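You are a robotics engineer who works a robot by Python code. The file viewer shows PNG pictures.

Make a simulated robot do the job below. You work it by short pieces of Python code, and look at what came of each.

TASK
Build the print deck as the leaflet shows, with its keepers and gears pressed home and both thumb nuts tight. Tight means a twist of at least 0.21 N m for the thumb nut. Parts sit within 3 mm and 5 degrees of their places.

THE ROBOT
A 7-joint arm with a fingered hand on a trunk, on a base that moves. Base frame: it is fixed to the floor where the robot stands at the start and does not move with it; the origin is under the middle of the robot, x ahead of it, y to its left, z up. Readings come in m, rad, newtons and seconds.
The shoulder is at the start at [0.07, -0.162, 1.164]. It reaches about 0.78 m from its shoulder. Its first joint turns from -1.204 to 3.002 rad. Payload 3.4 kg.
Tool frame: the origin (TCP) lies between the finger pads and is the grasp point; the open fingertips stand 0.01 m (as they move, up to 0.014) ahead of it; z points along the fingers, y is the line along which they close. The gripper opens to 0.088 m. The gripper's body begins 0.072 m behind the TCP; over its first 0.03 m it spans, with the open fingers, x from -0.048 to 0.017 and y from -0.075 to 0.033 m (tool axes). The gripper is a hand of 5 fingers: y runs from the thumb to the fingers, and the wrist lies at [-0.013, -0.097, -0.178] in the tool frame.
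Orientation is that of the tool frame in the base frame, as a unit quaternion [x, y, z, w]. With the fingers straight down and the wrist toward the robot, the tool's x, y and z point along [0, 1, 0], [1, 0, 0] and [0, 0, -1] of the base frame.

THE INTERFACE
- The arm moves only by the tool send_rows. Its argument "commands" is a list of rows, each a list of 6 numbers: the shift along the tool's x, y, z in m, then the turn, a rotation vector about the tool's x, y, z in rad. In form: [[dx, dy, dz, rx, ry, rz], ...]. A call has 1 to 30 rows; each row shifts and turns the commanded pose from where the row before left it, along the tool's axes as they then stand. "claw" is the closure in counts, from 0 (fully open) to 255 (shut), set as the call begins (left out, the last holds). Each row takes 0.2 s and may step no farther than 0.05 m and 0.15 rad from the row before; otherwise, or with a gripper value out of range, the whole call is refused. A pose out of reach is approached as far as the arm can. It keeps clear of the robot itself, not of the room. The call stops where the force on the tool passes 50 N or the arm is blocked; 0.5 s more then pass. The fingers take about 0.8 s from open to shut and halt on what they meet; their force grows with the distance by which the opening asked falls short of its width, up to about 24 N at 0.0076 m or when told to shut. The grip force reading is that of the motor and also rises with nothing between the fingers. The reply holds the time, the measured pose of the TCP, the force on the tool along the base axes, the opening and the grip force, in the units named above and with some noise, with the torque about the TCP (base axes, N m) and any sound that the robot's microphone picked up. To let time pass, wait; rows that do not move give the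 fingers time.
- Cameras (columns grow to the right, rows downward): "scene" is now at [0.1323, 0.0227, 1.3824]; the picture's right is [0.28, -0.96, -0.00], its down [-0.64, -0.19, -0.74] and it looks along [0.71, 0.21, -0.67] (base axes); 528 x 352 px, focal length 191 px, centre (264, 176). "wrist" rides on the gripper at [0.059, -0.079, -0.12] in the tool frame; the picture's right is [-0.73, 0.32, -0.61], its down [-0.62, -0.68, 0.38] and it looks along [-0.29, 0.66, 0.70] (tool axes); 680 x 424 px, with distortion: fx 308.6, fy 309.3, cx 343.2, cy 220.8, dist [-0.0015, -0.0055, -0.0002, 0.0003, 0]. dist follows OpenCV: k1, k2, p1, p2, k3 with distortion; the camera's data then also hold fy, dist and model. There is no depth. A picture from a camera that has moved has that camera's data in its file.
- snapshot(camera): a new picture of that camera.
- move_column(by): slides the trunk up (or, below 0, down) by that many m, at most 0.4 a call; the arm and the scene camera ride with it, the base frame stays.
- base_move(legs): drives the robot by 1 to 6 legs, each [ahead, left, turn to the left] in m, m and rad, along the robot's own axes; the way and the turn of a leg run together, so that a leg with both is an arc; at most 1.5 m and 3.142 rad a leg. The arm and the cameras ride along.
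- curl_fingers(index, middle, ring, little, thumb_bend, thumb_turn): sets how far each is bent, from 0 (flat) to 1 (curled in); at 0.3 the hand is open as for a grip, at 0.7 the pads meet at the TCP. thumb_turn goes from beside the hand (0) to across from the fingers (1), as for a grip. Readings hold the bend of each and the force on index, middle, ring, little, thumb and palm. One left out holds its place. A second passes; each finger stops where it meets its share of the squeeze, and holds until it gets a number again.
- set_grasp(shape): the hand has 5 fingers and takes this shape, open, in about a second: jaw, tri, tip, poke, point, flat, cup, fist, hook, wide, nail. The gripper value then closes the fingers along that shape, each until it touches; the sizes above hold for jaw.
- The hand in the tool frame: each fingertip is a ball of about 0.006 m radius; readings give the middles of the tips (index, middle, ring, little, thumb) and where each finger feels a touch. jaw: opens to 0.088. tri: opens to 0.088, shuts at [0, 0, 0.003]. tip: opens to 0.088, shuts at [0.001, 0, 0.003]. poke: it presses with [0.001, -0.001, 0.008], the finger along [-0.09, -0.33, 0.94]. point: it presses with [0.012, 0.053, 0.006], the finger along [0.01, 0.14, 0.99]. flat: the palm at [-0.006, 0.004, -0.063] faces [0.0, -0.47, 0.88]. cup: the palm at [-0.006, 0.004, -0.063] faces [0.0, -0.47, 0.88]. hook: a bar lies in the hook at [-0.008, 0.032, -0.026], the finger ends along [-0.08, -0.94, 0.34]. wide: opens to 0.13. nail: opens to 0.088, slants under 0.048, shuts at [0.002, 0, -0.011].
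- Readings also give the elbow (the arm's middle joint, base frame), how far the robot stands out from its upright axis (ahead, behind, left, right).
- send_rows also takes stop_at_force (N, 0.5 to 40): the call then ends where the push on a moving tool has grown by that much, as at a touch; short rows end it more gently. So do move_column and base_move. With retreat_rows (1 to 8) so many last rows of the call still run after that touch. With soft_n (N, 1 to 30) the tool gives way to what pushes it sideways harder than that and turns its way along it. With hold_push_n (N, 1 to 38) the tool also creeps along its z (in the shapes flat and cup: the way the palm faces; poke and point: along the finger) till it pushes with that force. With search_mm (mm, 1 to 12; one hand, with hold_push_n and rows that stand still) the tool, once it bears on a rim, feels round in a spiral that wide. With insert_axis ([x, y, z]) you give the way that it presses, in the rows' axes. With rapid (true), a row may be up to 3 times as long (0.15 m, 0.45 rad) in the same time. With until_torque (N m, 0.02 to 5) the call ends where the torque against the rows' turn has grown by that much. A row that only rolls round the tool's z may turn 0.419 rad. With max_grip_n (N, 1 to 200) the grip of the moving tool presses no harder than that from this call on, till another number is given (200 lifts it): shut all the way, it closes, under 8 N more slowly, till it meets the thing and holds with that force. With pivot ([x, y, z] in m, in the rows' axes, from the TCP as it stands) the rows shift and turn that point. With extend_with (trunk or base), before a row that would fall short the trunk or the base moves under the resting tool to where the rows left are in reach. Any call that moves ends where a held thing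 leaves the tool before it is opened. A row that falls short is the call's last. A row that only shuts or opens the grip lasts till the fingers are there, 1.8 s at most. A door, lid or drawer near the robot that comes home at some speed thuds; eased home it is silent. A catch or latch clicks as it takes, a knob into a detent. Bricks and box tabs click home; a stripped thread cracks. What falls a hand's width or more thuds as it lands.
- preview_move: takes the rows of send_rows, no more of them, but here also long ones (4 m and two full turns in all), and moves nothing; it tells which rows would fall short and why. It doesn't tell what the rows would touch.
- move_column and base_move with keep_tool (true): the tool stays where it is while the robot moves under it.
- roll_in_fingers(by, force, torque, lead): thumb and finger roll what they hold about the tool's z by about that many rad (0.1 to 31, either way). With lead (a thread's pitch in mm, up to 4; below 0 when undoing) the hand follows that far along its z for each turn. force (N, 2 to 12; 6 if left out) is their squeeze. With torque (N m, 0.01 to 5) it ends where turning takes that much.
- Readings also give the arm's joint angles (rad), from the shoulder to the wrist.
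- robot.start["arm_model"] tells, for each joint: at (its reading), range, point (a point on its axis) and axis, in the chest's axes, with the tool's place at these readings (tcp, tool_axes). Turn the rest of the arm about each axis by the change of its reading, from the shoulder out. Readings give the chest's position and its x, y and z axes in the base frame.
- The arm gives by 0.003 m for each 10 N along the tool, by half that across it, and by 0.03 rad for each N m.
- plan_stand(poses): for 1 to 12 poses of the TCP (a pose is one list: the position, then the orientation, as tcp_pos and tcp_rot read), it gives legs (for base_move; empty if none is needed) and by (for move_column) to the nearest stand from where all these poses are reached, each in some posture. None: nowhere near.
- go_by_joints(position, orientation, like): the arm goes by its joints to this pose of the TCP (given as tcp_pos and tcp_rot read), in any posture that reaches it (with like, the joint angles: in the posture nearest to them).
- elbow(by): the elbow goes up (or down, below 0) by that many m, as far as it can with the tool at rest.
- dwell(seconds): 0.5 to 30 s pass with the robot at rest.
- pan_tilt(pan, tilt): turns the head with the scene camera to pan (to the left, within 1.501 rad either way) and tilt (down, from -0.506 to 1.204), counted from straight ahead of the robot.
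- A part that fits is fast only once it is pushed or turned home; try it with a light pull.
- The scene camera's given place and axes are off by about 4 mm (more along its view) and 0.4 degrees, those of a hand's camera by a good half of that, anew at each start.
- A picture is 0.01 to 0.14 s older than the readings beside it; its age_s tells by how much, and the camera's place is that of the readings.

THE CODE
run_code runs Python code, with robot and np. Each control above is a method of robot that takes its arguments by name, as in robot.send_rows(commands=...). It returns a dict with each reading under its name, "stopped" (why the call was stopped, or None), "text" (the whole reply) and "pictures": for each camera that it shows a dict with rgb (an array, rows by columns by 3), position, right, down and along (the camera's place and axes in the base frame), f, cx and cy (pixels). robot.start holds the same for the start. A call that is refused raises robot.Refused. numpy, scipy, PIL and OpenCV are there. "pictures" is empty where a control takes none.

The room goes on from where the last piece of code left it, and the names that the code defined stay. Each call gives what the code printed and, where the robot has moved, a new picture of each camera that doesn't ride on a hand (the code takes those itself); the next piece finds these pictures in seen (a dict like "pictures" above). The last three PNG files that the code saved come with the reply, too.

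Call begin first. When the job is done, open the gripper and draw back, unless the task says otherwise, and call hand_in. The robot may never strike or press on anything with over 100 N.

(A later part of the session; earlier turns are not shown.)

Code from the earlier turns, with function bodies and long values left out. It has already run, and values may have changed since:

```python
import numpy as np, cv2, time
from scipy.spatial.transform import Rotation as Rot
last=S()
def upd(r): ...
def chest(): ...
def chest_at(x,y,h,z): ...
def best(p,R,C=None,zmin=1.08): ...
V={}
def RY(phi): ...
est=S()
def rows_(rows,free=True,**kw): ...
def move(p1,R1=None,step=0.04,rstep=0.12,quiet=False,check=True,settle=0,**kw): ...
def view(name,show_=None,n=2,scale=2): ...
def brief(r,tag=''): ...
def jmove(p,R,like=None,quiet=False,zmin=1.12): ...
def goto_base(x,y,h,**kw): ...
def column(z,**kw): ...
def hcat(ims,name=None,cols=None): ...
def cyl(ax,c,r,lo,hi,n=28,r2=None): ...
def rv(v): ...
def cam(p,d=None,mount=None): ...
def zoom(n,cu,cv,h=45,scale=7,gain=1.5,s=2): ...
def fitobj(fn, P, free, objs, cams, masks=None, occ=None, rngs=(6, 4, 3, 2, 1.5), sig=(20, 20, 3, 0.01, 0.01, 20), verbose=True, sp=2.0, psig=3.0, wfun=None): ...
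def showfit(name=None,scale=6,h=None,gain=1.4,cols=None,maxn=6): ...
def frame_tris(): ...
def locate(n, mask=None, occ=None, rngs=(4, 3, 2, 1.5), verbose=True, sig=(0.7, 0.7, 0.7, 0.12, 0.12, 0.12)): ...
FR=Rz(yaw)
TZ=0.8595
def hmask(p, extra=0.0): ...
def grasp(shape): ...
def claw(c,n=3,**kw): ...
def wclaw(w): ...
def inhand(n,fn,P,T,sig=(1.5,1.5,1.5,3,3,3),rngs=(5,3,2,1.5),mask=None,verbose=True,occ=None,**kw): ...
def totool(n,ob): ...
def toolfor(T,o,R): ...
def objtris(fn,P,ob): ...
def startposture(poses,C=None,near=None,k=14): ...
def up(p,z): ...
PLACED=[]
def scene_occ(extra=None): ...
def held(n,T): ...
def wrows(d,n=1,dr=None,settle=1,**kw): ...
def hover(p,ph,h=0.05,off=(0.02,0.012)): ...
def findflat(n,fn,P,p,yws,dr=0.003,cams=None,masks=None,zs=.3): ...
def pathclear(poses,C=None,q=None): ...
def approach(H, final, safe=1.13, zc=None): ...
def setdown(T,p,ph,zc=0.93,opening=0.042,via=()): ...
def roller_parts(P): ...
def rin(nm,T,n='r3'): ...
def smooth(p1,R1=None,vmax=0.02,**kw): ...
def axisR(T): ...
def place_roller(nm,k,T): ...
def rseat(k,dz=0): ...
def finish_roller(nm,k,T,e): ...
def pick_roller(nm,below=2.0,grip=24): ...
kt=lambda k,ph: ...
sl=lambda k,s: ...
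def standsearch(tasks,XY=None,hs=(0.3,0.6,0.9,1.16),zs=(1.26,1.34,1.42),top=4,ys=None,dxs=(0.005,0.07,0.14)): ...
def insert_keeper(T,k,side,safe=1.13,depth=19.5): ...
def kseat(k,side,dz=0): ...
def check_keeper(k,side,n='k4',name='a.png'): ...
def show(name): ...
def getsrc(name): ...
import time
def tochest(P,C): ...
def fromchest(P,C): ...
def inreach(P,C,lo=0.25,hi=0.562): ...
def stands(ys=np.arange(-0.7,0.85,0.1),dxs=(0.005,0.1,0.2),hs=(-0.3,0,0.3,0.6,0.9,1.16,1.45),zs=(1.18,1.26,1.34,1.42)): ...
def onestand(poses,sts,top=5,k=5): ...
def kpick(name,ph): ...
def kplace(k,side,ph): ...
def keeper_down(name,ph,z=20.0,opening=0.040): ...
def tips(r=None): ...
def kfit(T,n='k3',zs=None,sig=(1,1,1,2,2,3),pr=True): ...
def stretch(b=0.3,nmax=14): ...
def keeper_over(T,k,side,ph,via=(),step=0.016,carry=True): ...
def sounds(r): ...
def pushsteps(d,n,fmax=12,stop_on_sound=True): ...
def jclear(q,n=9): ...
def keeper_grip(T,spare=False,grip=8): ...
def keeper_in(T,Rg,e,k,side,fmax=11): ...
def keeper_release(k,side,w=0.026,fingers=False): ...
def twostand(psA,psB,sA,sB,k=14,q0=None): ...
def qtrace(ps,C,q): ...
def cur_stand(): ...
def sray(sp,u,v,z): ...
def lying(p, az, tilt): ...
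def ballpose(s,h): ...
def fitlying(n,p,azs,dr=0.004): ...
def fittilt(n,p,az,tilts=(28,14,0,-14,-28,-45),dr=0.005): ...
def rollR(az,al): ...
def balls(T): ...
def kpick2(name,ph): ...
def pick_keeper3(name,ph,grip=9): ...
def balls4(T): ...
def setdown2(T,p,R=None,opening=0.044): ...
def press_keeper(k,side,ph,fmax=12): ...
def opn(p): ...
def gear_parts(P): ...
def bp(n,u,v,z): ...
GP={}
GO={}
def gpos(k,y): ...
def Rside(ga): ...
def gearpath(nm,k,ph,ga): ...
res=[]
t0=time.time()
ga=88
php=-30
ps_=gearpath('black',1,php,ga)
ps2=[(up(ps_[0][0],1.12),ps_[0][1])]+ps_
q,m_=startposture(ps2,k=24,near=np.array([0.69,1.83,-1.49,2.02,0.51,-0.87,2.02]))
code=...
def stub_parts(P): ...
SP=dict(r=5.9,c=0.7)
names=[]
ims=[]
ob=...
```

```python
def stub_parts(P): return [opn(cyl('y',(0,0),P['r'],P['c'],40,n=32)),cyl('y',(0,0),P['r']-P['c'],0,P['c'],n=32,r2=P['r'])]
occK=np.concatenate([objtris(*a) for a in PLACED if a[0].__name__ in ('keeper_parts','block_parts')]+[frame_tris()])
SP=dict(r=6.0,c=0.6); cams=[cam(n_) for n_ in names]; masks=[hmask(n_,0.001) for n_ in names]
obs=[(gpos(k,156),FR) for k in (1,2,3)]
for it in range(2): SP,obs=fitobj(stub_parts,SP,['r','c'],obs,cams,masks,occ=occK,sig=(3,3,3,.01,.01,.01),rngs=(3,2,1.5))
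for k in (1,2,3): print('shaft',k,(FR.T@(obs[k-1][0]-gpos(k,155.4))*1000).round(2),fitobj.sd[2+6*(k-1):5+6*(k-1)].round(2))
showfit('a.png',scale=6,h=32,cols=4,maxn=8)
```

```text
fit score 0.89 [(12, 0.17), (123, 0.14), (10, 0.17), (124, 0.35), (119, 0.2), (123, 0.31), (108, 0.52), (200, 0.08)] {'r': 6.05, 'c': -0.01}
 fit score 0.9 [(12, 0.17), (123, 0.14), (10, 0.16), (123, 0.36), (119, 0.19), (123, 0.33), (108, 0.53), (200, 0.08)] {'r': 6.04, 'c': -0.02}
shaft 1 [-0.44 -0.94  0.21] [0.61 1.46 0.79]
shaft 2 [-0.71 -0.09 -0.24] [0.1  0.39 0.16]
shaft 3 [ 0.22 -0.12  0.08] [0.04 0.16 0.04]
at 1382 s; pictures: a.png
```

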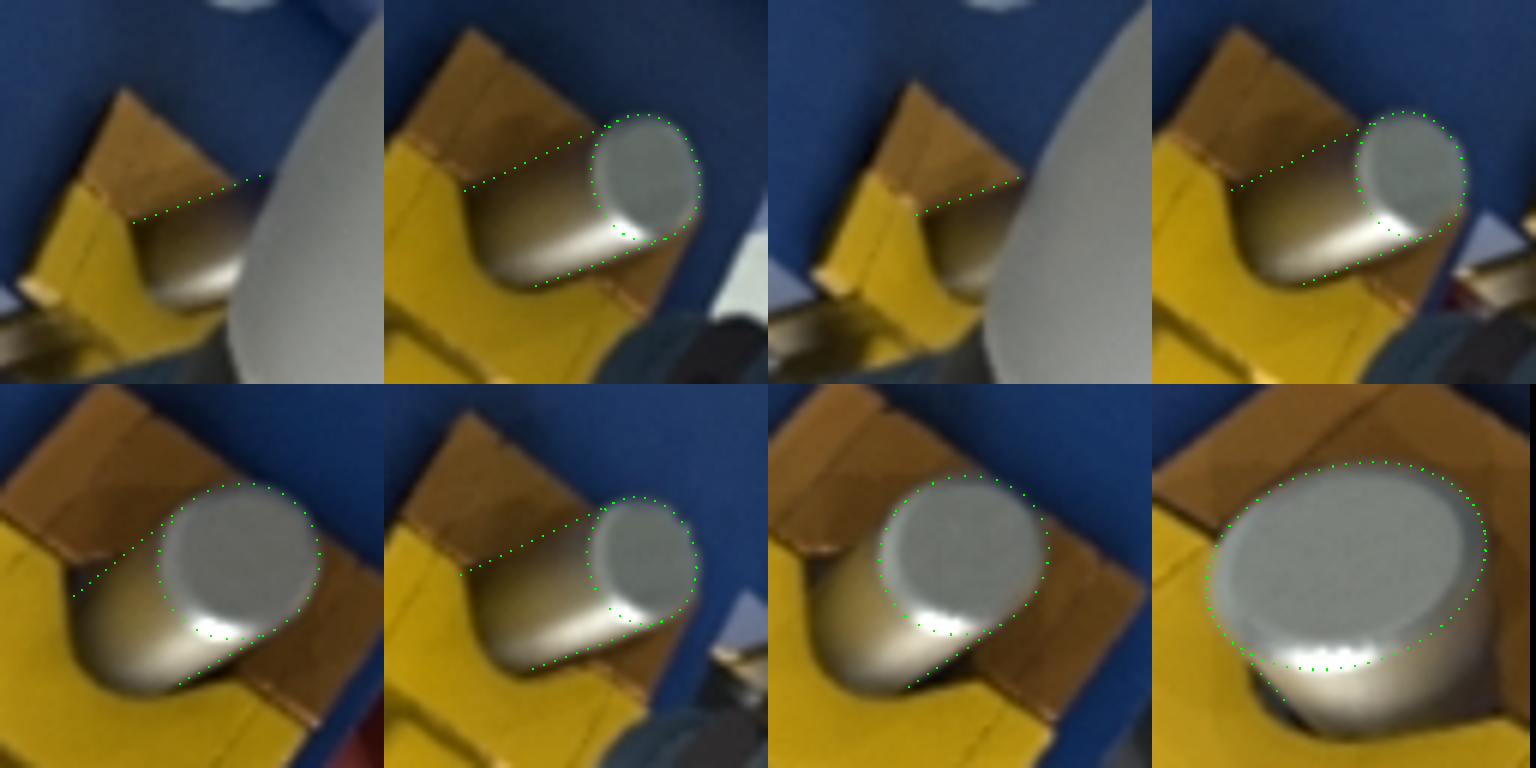

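```python
SHO={1:(-0.8,-0.27),2:(-0.73,-0.28),3:(0.2,0.05)}
code='''
def gfit(T,nm,n='k3',sig=(1,1,1,3,3,.01),pr=True):
    view(n)
    for i in range(2): T=inhand(n,gear_parts,GP[nm],T,sig=sig,mask=hmask(n,0.0008),verbose=False,rngs=(4,3,2,1.5))
    a=-T[1][:,2]; hub=T[0]+T[1]@np.array([0,0,0.016])
    if pr: print(' gear hub pt',(hub*1000).round(1),'tilt x,y',np.degrees(np.arcsin(a[:2])).round(1),'score',round(fitobj.score,2),last.r['finger forces'],tips())
    return T
def gear_down(nm,ph,z=19.3,opening=0.042):
    R=RY(ph); H=hover(GO[nm],ph,h=0.075)
    if last.r['shape']!='tri': grasp('tri')
    claw(wclaw(opening),2); move(*H,settle=1,quiet=True); view('k1')
    ob,sc=findflat('k1',gear_parts,GP[nm],GO[nm],[0]); assert sc>0.6; GO[nm]=ob[0]; g=ob[0]
    move(up(g,TZ+0.045),R,step=0.02,quiet=True); move(up(g,TZ+z/1000+0.002),R,step=0.006,quiet=True,settle=1,stop_at_force=3)
    for i in range(4):
        view('k2'); T=inhand('k2',gear_parts,GP[nm],totool('k2',ob),sig=(2,2,.7,.3,.3,.01),mask=hmask('k2',0.0008),verbose=False)
        d=T[0]*1000-[0,-0.5,z]; print(' pre',d.round(2),round(fitobj.score,2))
        if fitobj.score<0.5 or np.abs(d).max()<0.5 or i==3: break
        wrows(est.R@d*0.8,settle=2)
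    return T
'''
open('h39.py','w').write(code); exec(code,globals())
move(up(ps_[3][0],0.96),ps_[3][1],quiet=True)
T=gear_down('black',php); showfit('b.png'); zoom('k2',650,560,90,4).save('a.png')
```

```text
found [ 0.6905 -0.369   0.8598] yaw -0.49 score 0.67
 pre [-0.43  1.32  0.46] 0.68
 pre [-0.03 -0.59  0.05] 0.64
 pre [ 0.5  -0.77  0.56] 0.65
 pre [-0.   -0.16  0.36] 0.68
at 1391 s; pictures: scene, b.png, a.png
```

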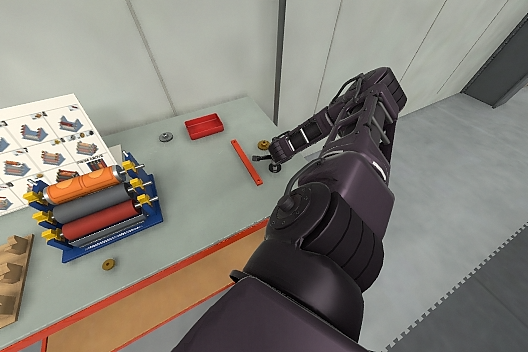

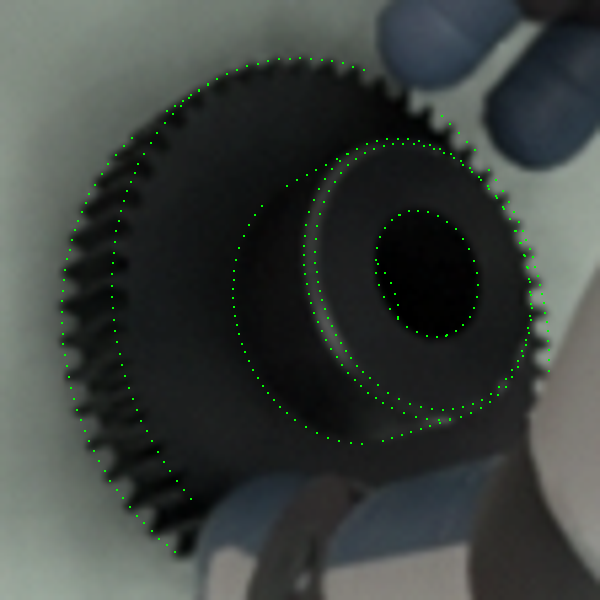

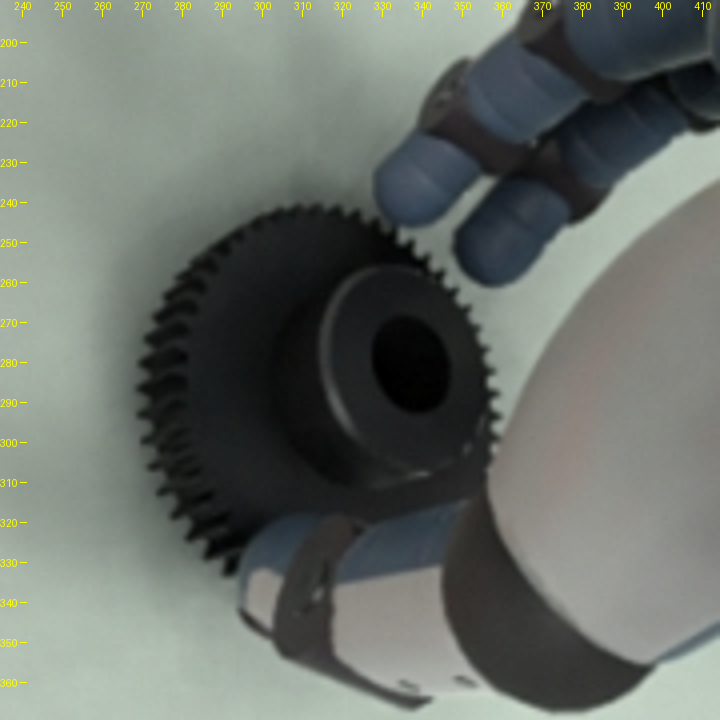

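```python
code='''
def gear_grip(T,nm,grip=8):
    claw(wclaw(0.031),3,max_grip_n=12)
    r=wrows([0,0,-4],n=4,settle=0,stop_at_force=1.5); print(' touch',r['tcp_pos'][2]-TZ,r['finger forces'],bool(r['stopped']))
    r=claw(255,5,max_grip_n=grip); print(' grip',r['gripper_width'],r['finger forces'],r['contact_force'])
    r=wrows([0,0,10],n=4,settle=3); print(' weight',r.get('mean force'))
    return gfit((np.array([0,-0.001,0.0185]),T[1]),nm,sig=(2,2,1,3,3,.01))
'''
open('h40.py','w').write(code); exec(code,globals())
T=gear_grip(T,'black'); showfit('b.png')
move(est.p+[0,0.0,0.02],step=0.01,quiet=True); T=gfit(T,'black')
move(est.p+[0.01,0.16,0.0],step=0.012,quiet=True); T=gfit(T,'black'); zoom('k3',650,560,90,4).save('a.png'); print(upd(robot.dwell(seconds=2))['mean force'])
```

```text
touch 0.020100000000000007 [0.0, 0.9, 0.0, 0.0, 0.1, 0.0] True
 grip 0.021 [3.9, 3.3, 0.1, 0.1, 6.7, 0.0] [0.3, -0.4, 1.4]
 weight [-0.1, 0.37, -0.13]
 gear hub pt [-0.1  0.4  2.5] tilt x,y [-0.2 -0.8] score 0.67 [3.4, 3.2, 0.0, 0.1, 6.8, 0.0] [[6.8, 16.0, 3.0], [-7.4, 17.0, 3.5], [-0.4, -15.6, 2.0]]
 gear hub pt [-0.1  0.4  2.5] tilt x,y [-0.2 -0.8] score 0.63 [3.4, 3.5, 0.0, 0.1, 6.8, 0.0] [[6.8, 16.0, 3.0], [-7.4, 17.0, 3.5], [-0.4, -15.6, 2.0]]
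 gear hub pt [-0.1  0.4  2.7] tilt x,y [ 0.6 -0.5] score 0.69 [3.8, 3.6, 0.1, 0.0, 7.2, 0.0] [[6.8, 16.0, 3.0], [-6.8, 16.3, 2.7], [1.7, -16.8, 1.8]]
[0.0, 0.16, -0.2]
at 1404 s; pictures: scene, b.png, a.png
```

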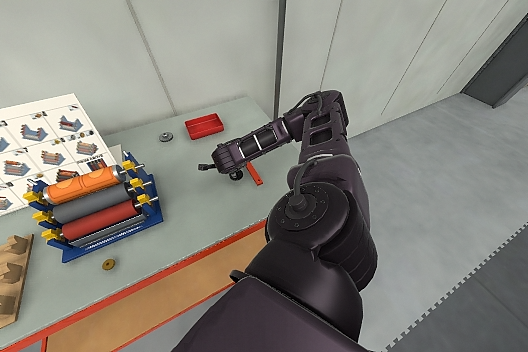

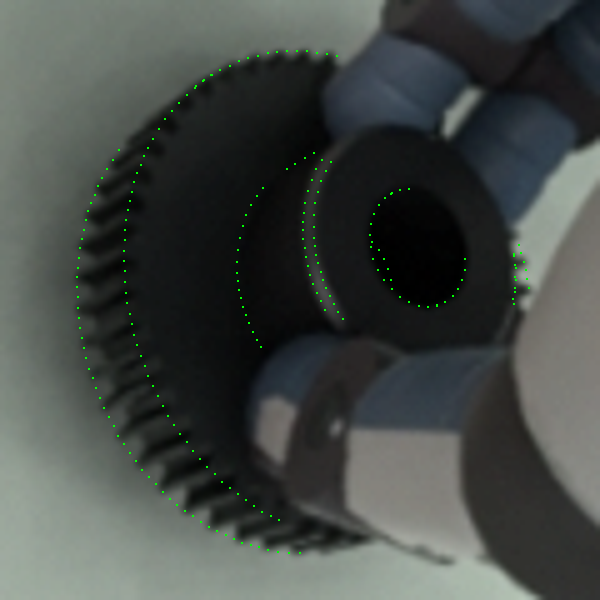

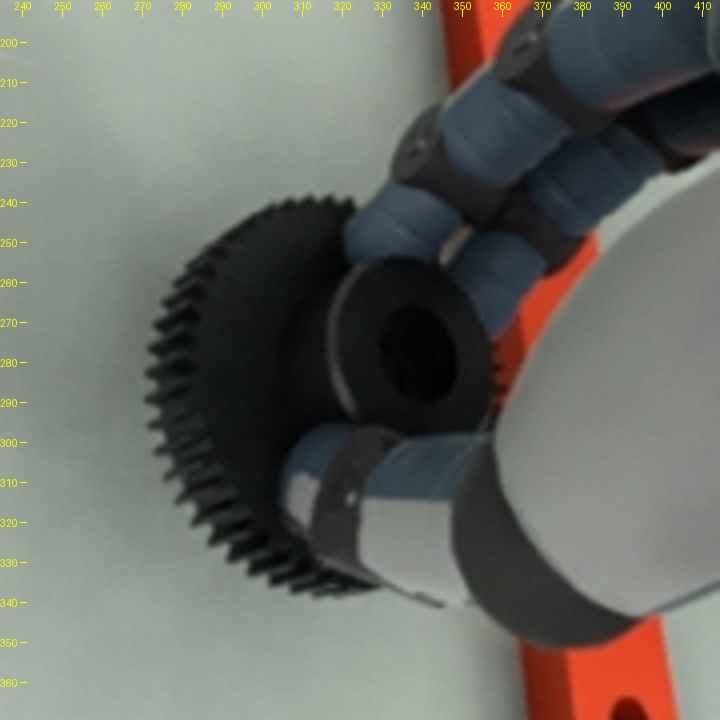

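```python
code='''
def align(R,z):
    a=R[:,2]; w=np.cross(a,z); n=np.linalg.norm(w); return R if n<1e-9 else rv(w/n*np.arctan2(n,a@z))@R
def gtarget(k,y): return gpos(k,y)+FR@np.array([SHO[k][0],0,SHO[k][1]])/1000
def gwhere(T,nm,k,y,n='sv',fit=False,pr=True):
    view(n); locate(n,hmask(n,0.001),occ=scene_occ(objtris(gear_parts,GP[nm],held(n,T))),verbose=False,sig=(1,1,1,.15,.15,.15))
    if fit:
        T2=inhand(n,gear_parts,GP[nm],T,sig=(.6,.6,.4,1.5,1.5,.01),mask=hmask(n,0.0008),verbose=False,rngs=(3,2,1.5))
        if pr: print('   inhand',round(fitobj.score,2),fitobj.x.round(2))
        if fitobj.score>0.5: T=T2
    h=held(n,T); e=FR.T@(h[0]-gtarget(k,y))*1000; er=np.degrees(FR.T@np.cross(-FR[:,1],h[1][:,2]))
    if pr: print('  off',e.round(2),'deg',er.round(2),'| loc',locate.d.round(2),'F',last.r['contact_force'])
    return e,er,T
def gservo(T,nm,k,y,tol=0.35,it=6,ytol=1.5,fit=True):
    for i in range(it):
        e,er,T=gwhere(T,nm,k,y,fit=fit and i==0)
        if max(abs(e[0]),abs(e[2]))<tol and abs(e[1])<ytol and np.abs(er).max()<0.6: break
        if i==it-1: break
        if np.linalg.norm(last.r['contact_force'])>3.5: print('  TOUCHING'); break
        dr=FR@(-er*(np.abs(er)>0.35)); d=FR@(-e*[0.75,1,0.75]); d=d-np.cross(np.radians(dr),est.R@T[0])*1000
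        wrows(d,n=int(max(1,np.ceil(np.linalg.norm(d)/8),np.ceil(np.linalg.norm(dr)/4))),dr=dr,settle=2)
    return e,er,T
def gear_over(T,nm,k,ga,mid):
    R1=Rside(ga); Rm=rv(Rot.from_matrix(R1@est.R.T).as_rotvec()*0.5)@est.R
    move(mid,Rm,step=0.012,rstep=0.06,quiet=True); T=gfit(T,nm); assert fitobj.score>0.45
    move(gpos(k,240),R1,step=0.012,rstep=0.06,quiet=True,settle=1); T=gfit(T,nm); assert fitobj.score>0.45
    Rg=align(R1@T[1],-FR[:,1]); Pt,Rt=toolfor(T,gtarget(k,168),Rg); move(Pt,Rt,step=0.012,settle=1,quiet=True,stop_at_force=3)
    e,er,T=gservo(T,nm,k,159.5); zoom('sv',650,560,100,4).save('a.png'); return T,e
'''
open('h41.py','w').write(code); exec(code,globals())
T,e=gear_over(T,'black',1,ga,np.array([0.70,-0.12,0.925])); show(V['sv'],'b.png',2); print(last.r['joint angles'])
```

```text
gear hub pt [-0.1  0.4  2.5] tilt x,y [ 0.5 -0.2] score 0.67 [3.8, 3.7, 0.1, 0.0, 7.0, 0.1] [[6.8, 16.0, 3.0], [-6.8, 16.3, 2.7], [0.9, -15.8, 2.3]]
 gear hub pt [-0.2  0.4  2.6] tilt x,y [ 0.5 -0.2] score 0.61 [4.0, 3.8, 0.0, 0.0, 7.0, 0.0] [[6.8, 16.0, 3.0], [-6.8, 16.3, 2.7], [0.9, -15.8, 2.3]]
   inhand 0.62 [ 0.03 -0.   -0.02  0.31 -0.47 -0.  ]
  off [ 0.33 -9.37  0.13] deg [ 0.33 -0.    0.44] | loc [ 0.42 -0.2  -0.31 -0.    0.05 -0.  ] F [-0.5, -0.7, -0.3]
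  off [-0.01  0.39 -0.11] deg [ 0.37  0.   -0.03] | loc [0.28 0.08 0.02 0.01 0.06 0.02] F [-0.3, -0.6, -0.2]
[0.766, 1.054, -1.253, 1.497, 2.169, -0.503, 1.864]
at 1414 s; pictures: scene, a.png, b.png
```

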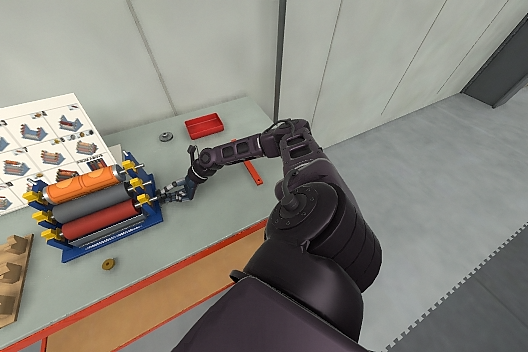

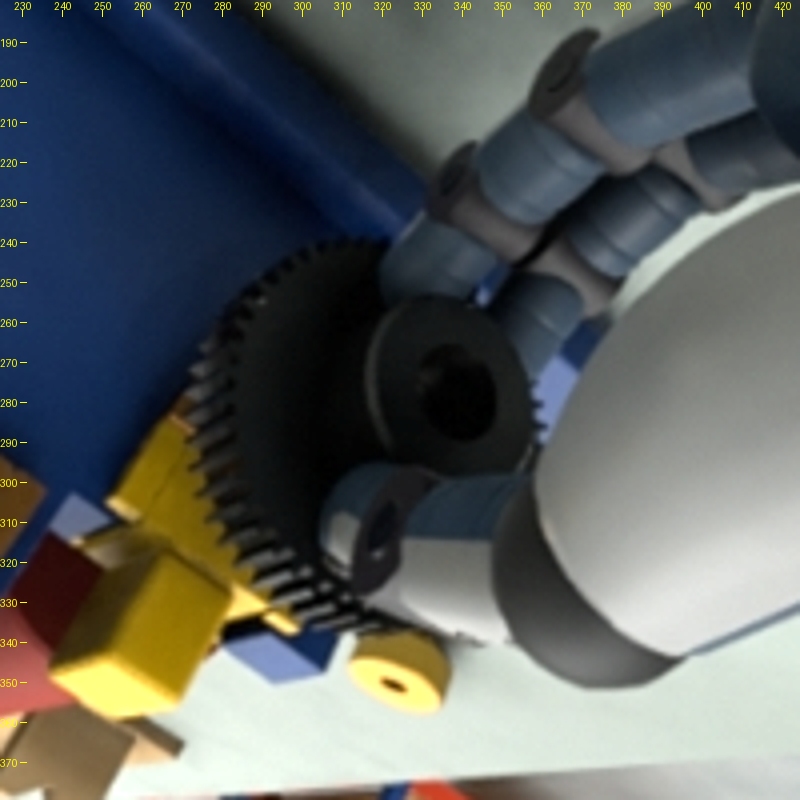

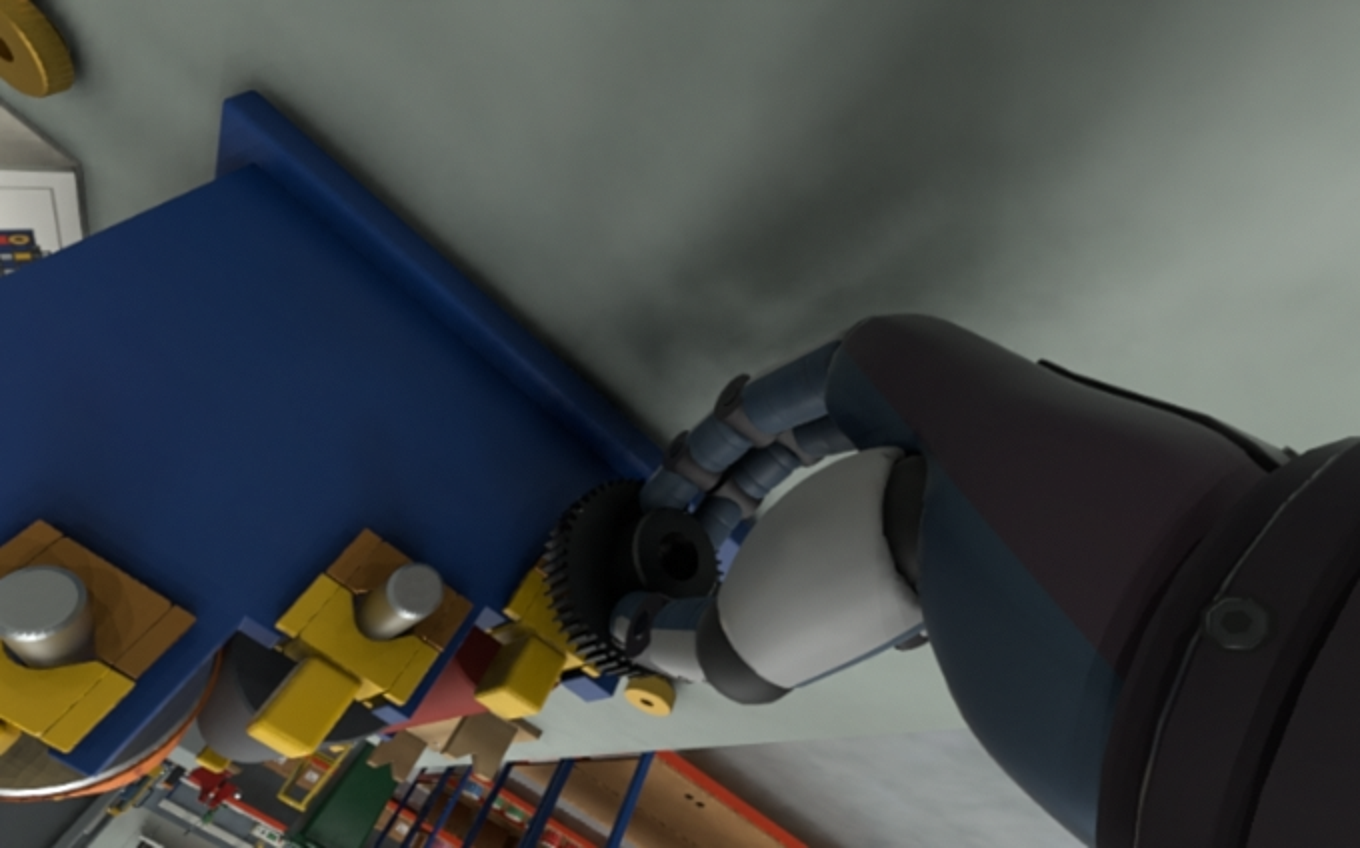

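```python
r=pushsteps(FR[:,1]*1.5,8,fmax=4)
e,er,T2=gwhere(T,'black',1,155.4,fit=True); zoom('sv',650,560,100,4).save('a.png')
```

```text
1 [0.702  0.0372 0.9245] [ 0.2 -0.3 -0.6] [3.0, 3.7, 0.1, 0.0, 6.6, 0.0] [] 
   2 [0.7042 0.0376 0.9259] [ 0.2 -0.2 -0. ] [2.9, 3.9, 0.0, 0.0, 6.7, 0.0] [] 
   3 [0.7033 0.0401 0.9266] [-0.1 -1.6  0.1] [3.3, 3.7, 0.1, 0.0, 7.4, 0.0] [] 
   4 [0.7034 0.0405 0.9265] [-0.  -3.6  1. ] [3.0, 3.7, 0.0, 0.0, 9.0, 0.0] [] 
   5 [0.7028 0.0402 0.9261] [-0.2 -5.5  1.1] [2.8, 3.6, 0.0, 0.0, 12.8, 0.1] [] 
   inhand 0.6 [-0.02 -0.08 -0.15 -0.37 -1.99 -0.  ]
  off [ 1.41 -0.64 -0.38] deg [ 0.02 -0.    1.84] | loc [ 0.36 -1.68 -0.25 -0.   -0.   -0.05] F [-0.1, -6.2, 1.6]
at 1417 s; pictures: scene, a.png
```

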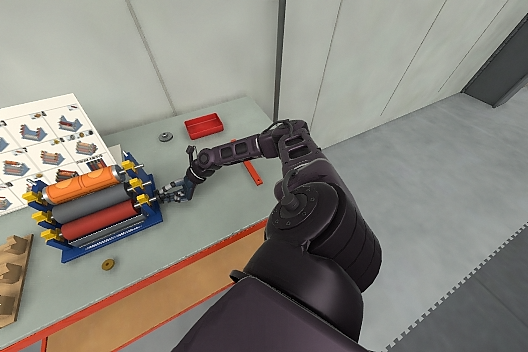

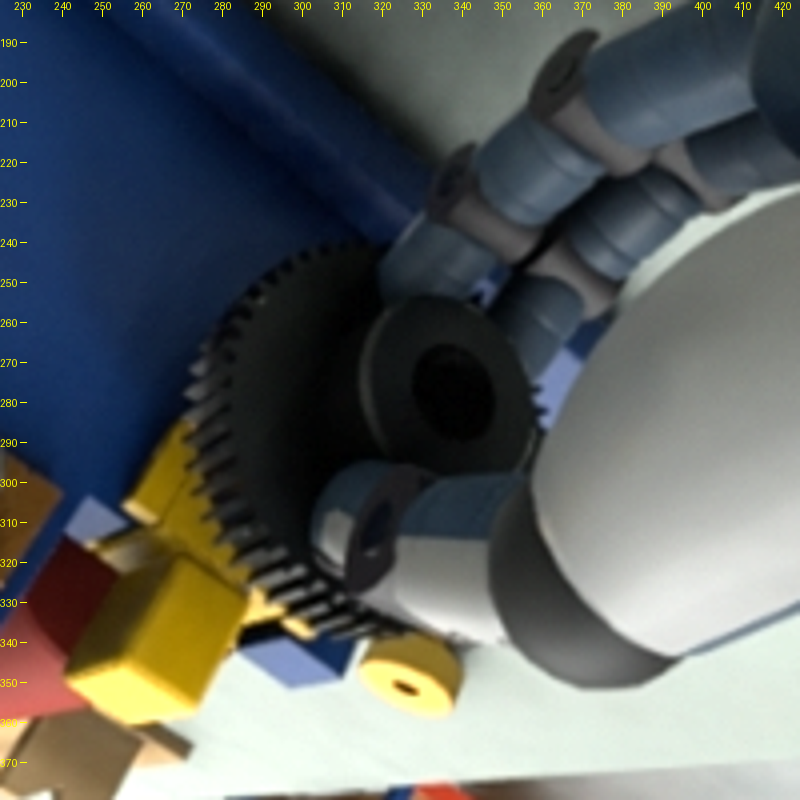

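```python
wrows(-FR[:,1]*5,n=2,settle=2); print(last.r['contact_force'])
T=gfit(T,'black',sig=(.6,.6,.4,1.5,1.5,.01))
e,er,T=gservo(T,'black',1,157.3,tol=0.3,ytol=0.9,fit=False)
r=wrows(FR[:,1]*8,n=4,settle=0,stop_at_force=2); brief(r)
e,er,T2=gwhere(T,'black',1,155.4,fit=True); zoom('sv',650,560,100,4).save('a.png')
```

```text
[0.0, -2.5, 1.0]
 gear hub pt [0.5 0.3 2.7] tilt x,y [-0.3  0.1] score 0.64 [3.1, 3.0, 0.0, 0.0, 8.8, 0.1] [[7.2, 16.1, 2.6], [-6.8, 16.3, 2.7], [0.6, -16.3, 2.8]]
  off [ 1.1   0.62 -0.25] deg [-0.12 -0.    0.27] | loc [-0.17  0.44 -0.33  0.01  0.    0.04] F [0.0, -2.5, 1.0]
  off [ 0.48 -0.48 -0.82] deg [-0.14  0.    0.33] | loc [ 0.25  0.43 -0.59 -0.    0.08  0.03] F [-0.6, -0.5, 0.2]
  off [-0.23 -0.31 -0.24] deg [-0.21 -0.    0.26] | loc [ 0.32  0.25 -0.65 -0.01  0.03  0.05] F [0.5, 0.4, -0.1]
 t=1420.9 p=[0.7015, 0.0387, 0.9263] F=[0.3, -0.6, 0.7] T=[0.02, 0.05, 0.02] w=0.0199 ff=[3.7, 3.6, 0.0, 0.0, 7.3, 0.0] stop=stopped in row 3: the force on the tool changed by as much as was asked; the commanded pose now lies on the row's line, as far along as the tool got
   > touch: [[0.006, 0.0124, 0.0025], [-0.006, 0.0123, 0.0026], -, -, [-0.0004, -0.0122, 0.0024]]
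   > stopped in row 3: the force on the tool changed by as much as was asked; the commanded pose now lies on the row's line, as far along as the tool got
   inhand 0.7 [-0.19 -0.02 -0.1   0.37  1.92 -0.  ]
  off [ 0.05 -1.7   0.03] deg [ 0.28  0.   -1.63] | loc [ 0.56  0.19 -0.39 -0.01  0.03  0.05] F [0.3, -0.6, 0.7]
at 1421 s; pictures: scene, a.png
```

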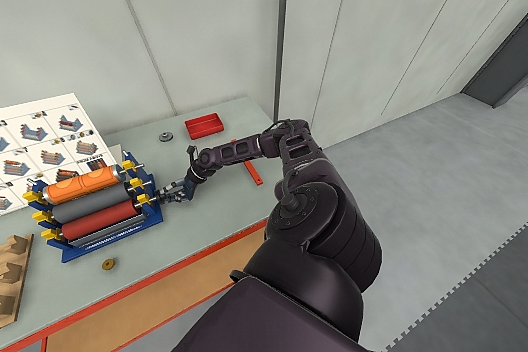

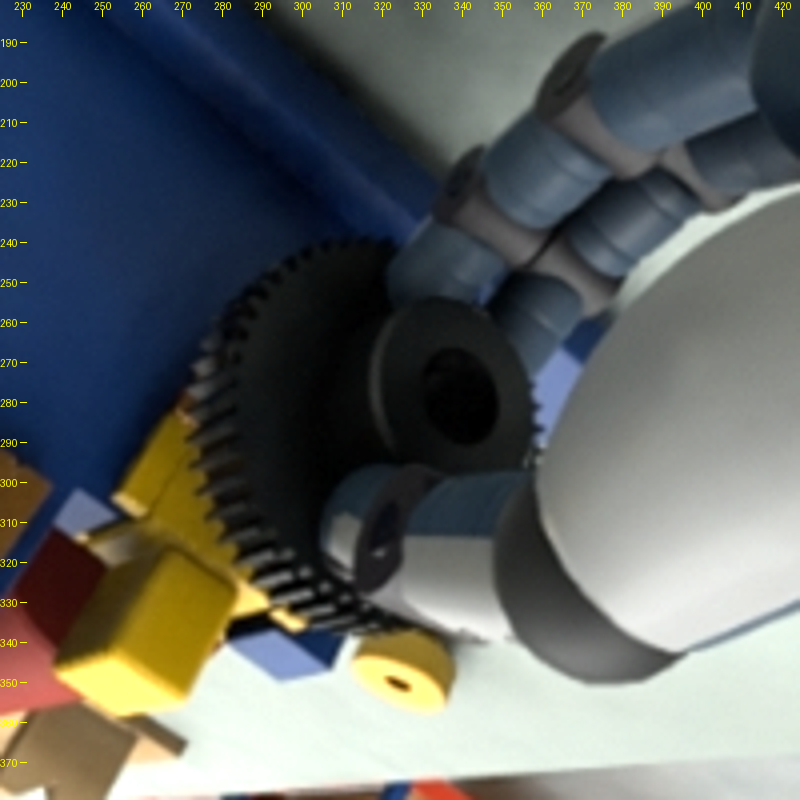

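```python
code='''
def spiral(c=(0,0),r0=0.2,r1=1.3,turns=2.5,n=28,push=2.0,**kw):
    t=np.linspace(0,1,n); P=np.c_[(r0+(r1-r0)*t)*np.cos(2*np.pi*turns*t),(r0+(r1-r0)*t)*np.sin(2*np.pi*turns*t)]+np.array(c)
    P=np.vstack([[0,0],P,c]); d=np.diff(P,axis=0)/1000; p0=np.array(last.r['tcp_pos'])
    r=rows_([[a,b,0,0,0,0] for a,b in d],hold_push_n=push,**kw); brief(r); print(' sank',round(float((np.array(r['tcp_pos'])-p0)@est.R[:,2]*1000),1)); return r
'''
open('h42.py','w').write(code); exec(code,globals())
c_=est.R.T@FR@np.array([0.6,0,0]); r=spiral(c=c_[:2],n=20,turns=2,r1=1.1)
e,er,T2=gwhere(T,'black',1,155.4,fit=True); zoom('sv',650,560,100,4).save('a.png')
```

```text
t=1425.5 p=[0.703, 0.0409, 0.9267] F=[0.2, -0.9, 1.2] T=[0.05, 0.0, 0.03] w=0.021 ff=[2.9, 2.9, 0.0, 0.0, 8.3, 0.0] stop=None
   > touch: [[0.0069, 0.0113, 0.0025], [-0.0068, 0.0119, 0.0033], -, -, [0.0009, -0.0117, 0.0029]]
 sank 2.2
   inhand 0.71 [-0.46 -0.16 -0.14  0.25  0.84 -0.  ]
  off [0.95 0.8  0.78] deg [ 0.15  0.   -0.56] | loc [ 0.13  0.18  0.3  -0.    0.06  0.02] F [0.2, -0.9, 1.2]
at 1426 s; pictures: scene, a.png
```

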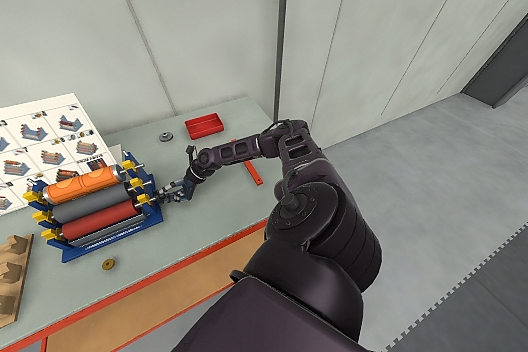

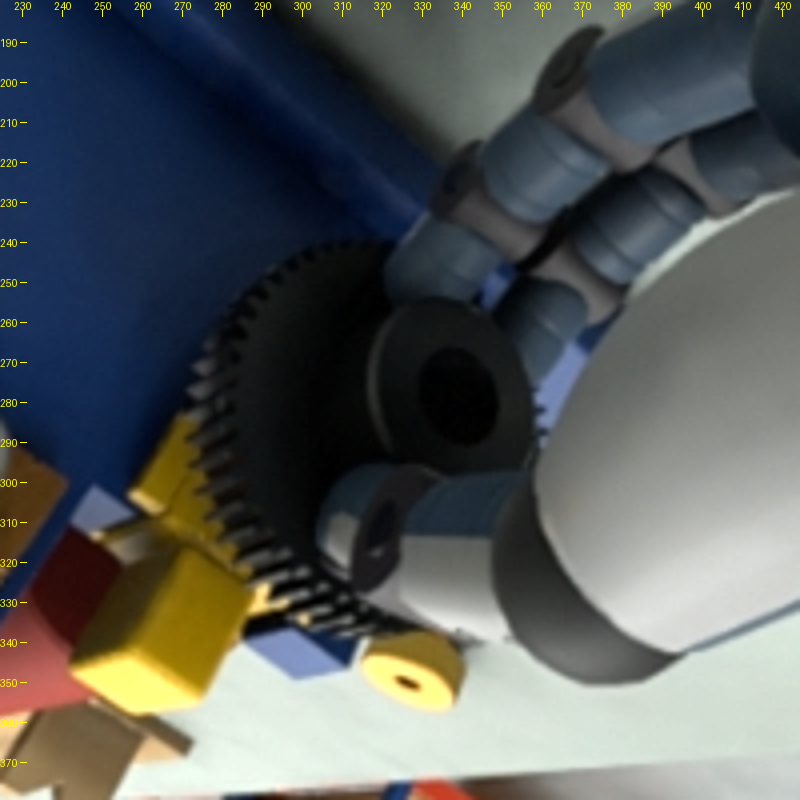

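```python
r=spiral(c=(0,0),n=16,turns=2,r0=0.3,r1=0.7,push=3)
e,er,T2=gwhere(T2,'black',1,155.4,fit=True); zoom('sv',650,560,100,4).save('a.png')
```

```text
t=1429.1 p=[0.701, 0.0478, 0.9284] F=[1.3, -1.4, 1.8] T=[0.0, 0.02, -0.02] w=0.0197 ff=[2.8, 3.1, 0.0, 0.0, 8.4, 0.1] stop=None
   > touch: [[0.006, 0.013, 0.0028], [-0.0054, 0.0117, 0.0031], -, -, [0.0007, -0.0121, 0.0045]]
 sank 7.0
   inhand 0.67 [ 0.08  0.04 -0.06  0.45 -0.04 -0.  ]
  off [0.76 7.3  0.96] deg [ 0.58 -0.   -0.45] | loc [ 1.21  0.27 -1.26 -0.02  0.02 -0.02] F [1.3, -1.4, 1.8]
at 1429 s; pictures: scene, a.png
```

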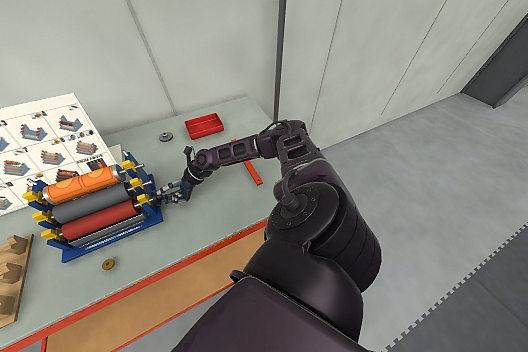

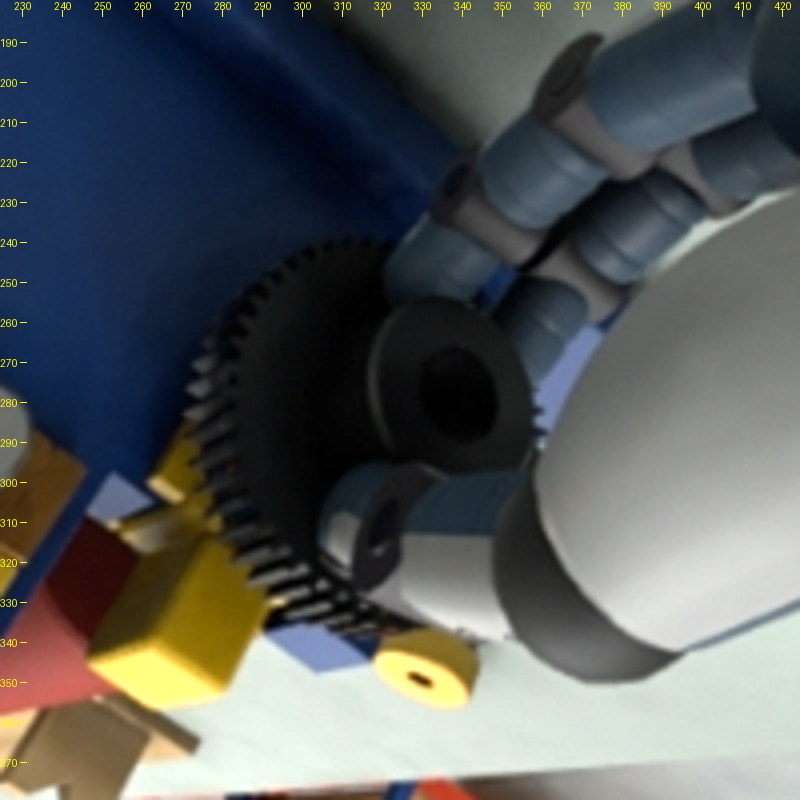

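```python
wrows([0.4,0,0.5],settle=1)
p0=np.array(last.r['tcp_pos'])
r=wrows(FR[:,1]*11,n=6,settle=0,stop_at_force=4); brief(r)
e,er,T2=gwhere(T2,'black',1,133,fit=True)
r=pushsteps(FR[:,1]*1.0,8,fmax=7.5)
e,er,T2=gwhere(T2,'black',1,133,fit=True); zoom('sv',650,560,100,4).save('a.png')
```

```text
t=1431.2 p=[0.703, 0.0585, 0.9273] F=[0.8, -0.1, 1.2] T=[0.0, -0.01, 0.01] w=0.0193 ff=[3.6, 3.5, 0.0, 0.1, 7.9, 0.0] stop=None
   > touch: [[0.006, 0.0127, 0.0033], [-0.0058, 0.0135, 0.0029], -, -, [-0.001, -0.0115, 0.0033]]
   inhand 0.63 [-0.25 -0.14 -0.01 -0.49  0.61  0.  ]
  off [ 1.07 -3.97  0.88] deg [ 0.05  0.   -1.09] | loc [ 0.98  0.09 -1.43 -0.02  0.05  0.01] F [0.8, -0.1, 1.2]
   1 [0.7029 0.0604 0.9276] [ 0.1 -0.7  0. ] [3.5, 3.8, 0.0, 0.0, 7.2, 0.0] [] 
   2 [0.7031 0.0608 0.9278] [-0.6 -1.1 -0.4] [3.7, 4.7, 0.1, 0.1, 7.2, 0.1] [] 
   3 [0.7029 0.06   0.928 ] [-0.6 -2.4 -0.7] [3.8, 5.5, 0.0, 0.0, 8.4, 0.0] ['heard: snap'] 
   inhand 0.61 [ 0.08  0.27 -0.    0.42 -0.34  0.  ]
  off [ 1.12 -2.15  1.01] deg [ 0.42  0.   -0.86] | loc [ 0.18 -0.84 -0.64 -0.02  0.02  0.02] F [-1.6, -3.8, -0.6]
at 1433 s; pictures: scene, a.png
```

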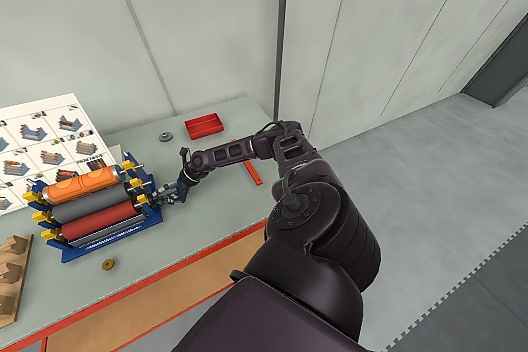

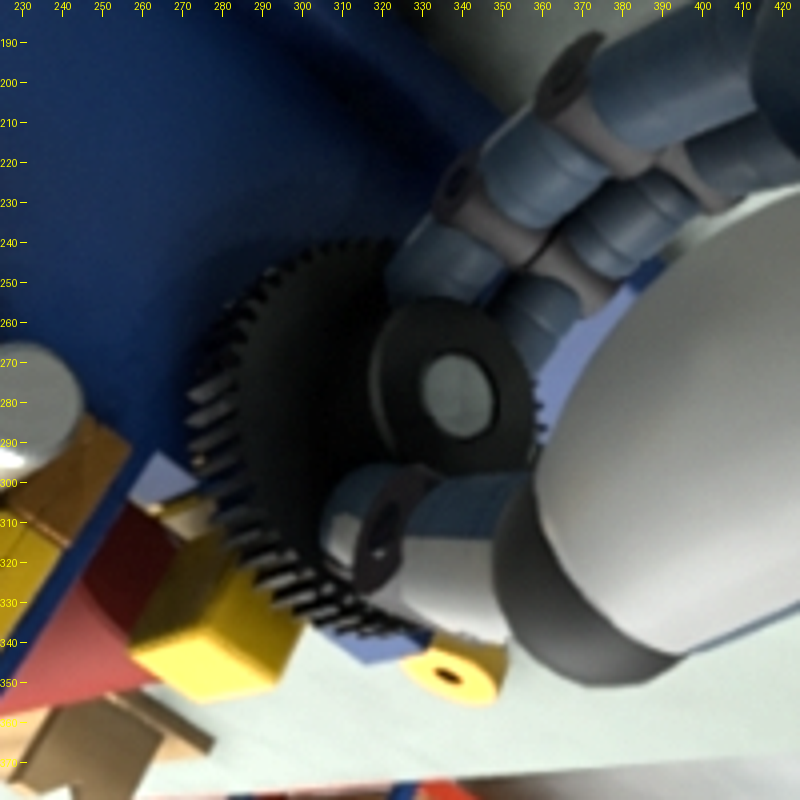

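```python
code='''
def gear_release(nm,k):
    pushsteps(FR[:,1]*0.7,1)
    for i in range(9):
        r=wrows(-FR[:,1]*1.0,settle=2); F=np.array(r['mean force'])
        if F@FR[:,1]>2.0: break
    print(' pull',i+1,F,r['finger forces'],last.r['tcp_pos'])
    wrows(FR[:,1]*1.0); claw(wclaw(0.036),3); r=wrows(-FR[:,1]*40,n=6,stop_at_force=4); print(r['stopped'])
    return check_gear(nm,k)
def check_gear(nm,k,n='k4',name='a.png'):
    view(n); Rg=align(FR,-FR[:,1]); c=locate(n,hmask(n,0.001),occ=scene_occ(objtris(gear_parts,GP[nm],(gpos(k,134),Rg))),verbose=False)
    _,ob=fitobj(gear_parts,GP[nm],[],[(gpos(k,134),Rg)],[c],[hmask(n,0.001)],sig=(.5,4,.5,1.5,.01,1.5),verbose=False,rngs=(4,3,2,1.5))
    print(' gear',nm,(FR.T@(ob[0][0]-gpos(k,0))*1000).round(2),'tilt',np.degrees(FR.T@np.cross(-FR[:,1],ob[0][1][:,2])).round(2),'score',round(fitobj.score,2)); showfit(name,scale=5); return ob[0]
'''
open('h43.py','w').write(code); exec(code,globals())
ob=gear_release('black',1); show(V['k4'],'b.png',2); PLACED.append((gear_parts,GP['black'],ob))
```

```text
1 [0.703  0.06   0.9279] [-1.  -4.2  0.6] [3.4, 5.1, 0.0, 0.0, 9.5, 0.0] [] 
 pull 5 [-0.15  2.73  1.4 ] [3.0, 3.1, 0.0, 0.0, 7.2, 0.0] [0.7019, 0.0603, 0.9262]
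None
 gear black [  -0.08 -133.31   -0.21] tilt [ 1.42 -0.   -0.83] score 0.63
at 1442 s; pictures: scene, a.png, b.png
```

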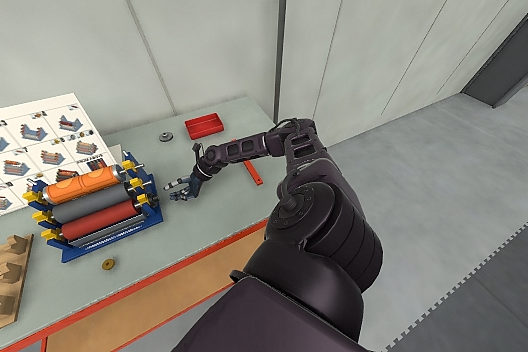

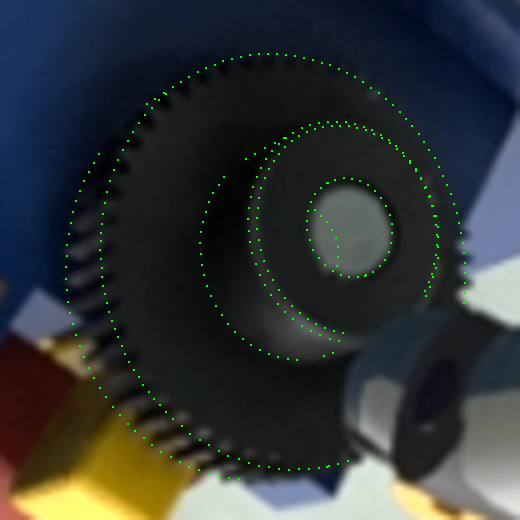

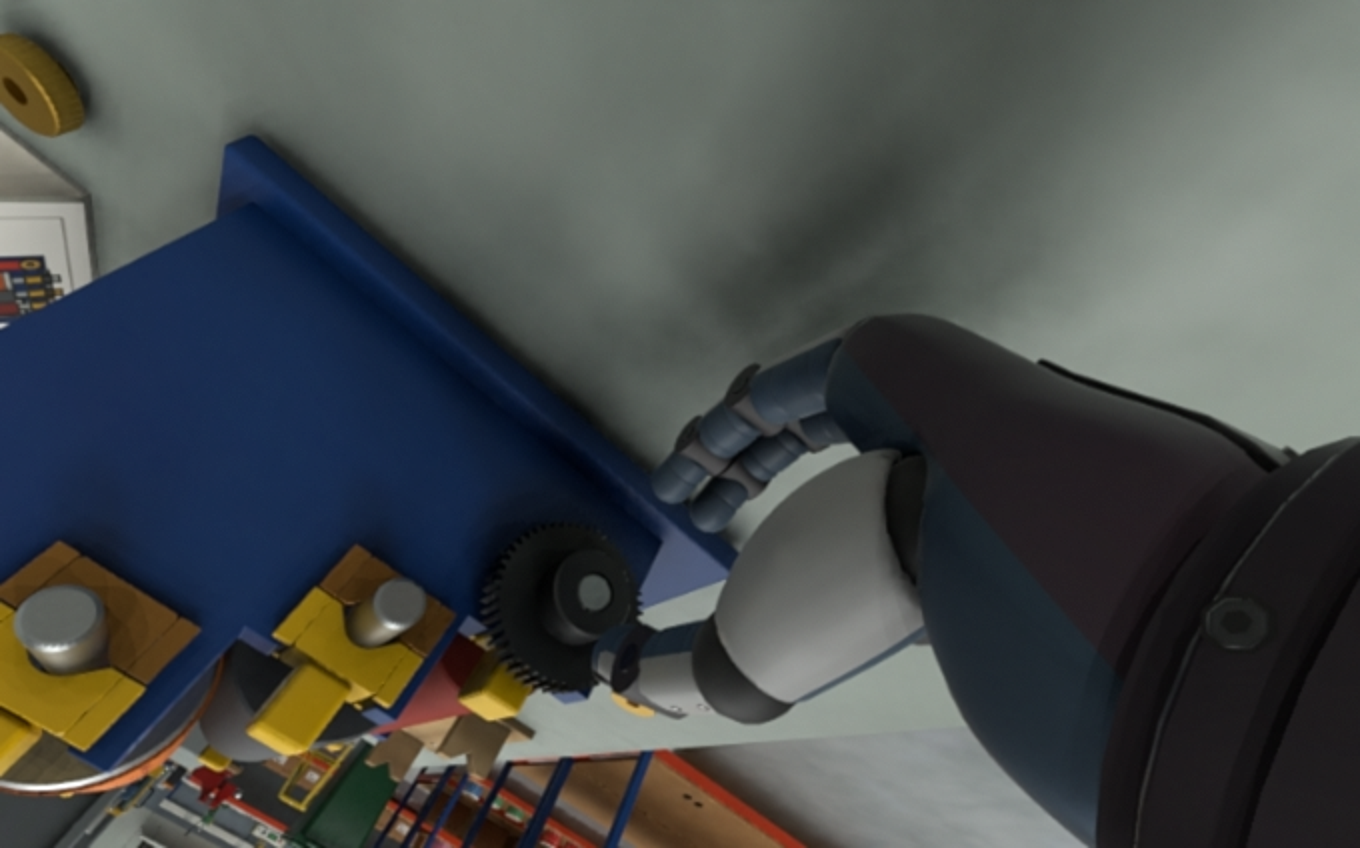

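```python
ps_=gearpath('brass',2,php,ga)
back=[(est.p,est.R),(gpos(2,240),est.R),(up(ps_[3][0],0.97),ps_[3][1])]
print(pathclear(back+ps_))
move(*back[1],quiet=True); move(*back[2],quiet=True)
T=gear_down('brass',php); T=gear_grip(T,'brass'); showfit('b.png'); print(last.r['joint angles'])
```

```text
(0.3, {'frame': (0.065, 'hand'), 'leaf': (0.259, 'hand'), 'rollers': (0.042, 'hand'), 'table': (0.044, 'hand'), 'wall': (0.418, 'hand')}, array([ 0.9 ,  0.95, -1.22,  1.33,  2.13, -0.65,  1.92]))
 found [ 0.8264 -0.3852  0.8599] yaw 0.23 score 0.73
 pre [-0.63 -0.96  0.07] 0.74
 pre [ 0.11 -0.64 -0.15] 0.75
 pre [ 0.28 -0.62 -0.29] 0.75
 pre [0.45 0.41 0.19] 0.73
 touch 0.021499999999999964 [0.1, 0.0, 0.0, 0.0, 0.1, 0.1] True
 grip 0.0204 [3.3, 3.7, 0.1, 0.0, 7.2, 0.0] [-0.9, 0.6, 0.7]
 weight [0.2, -0.05, -1.95]
 gear hub pt [0.3 0.4 4.6] tilt x,y [ 1.3 -0.9] score 0.7 [3.4, 3.7, 0.1, 0.0, 7.0, 0.0] [[7.3, 16.6, 3.0], [-8.4, 15.1, 3.4], [-0.7, -18.1, 2.4]]
[0.873, 1.415, -1.464, 1.262, 0.846, -0.733, 1.482]
at 1458 s; pictures: scene, b.png
```

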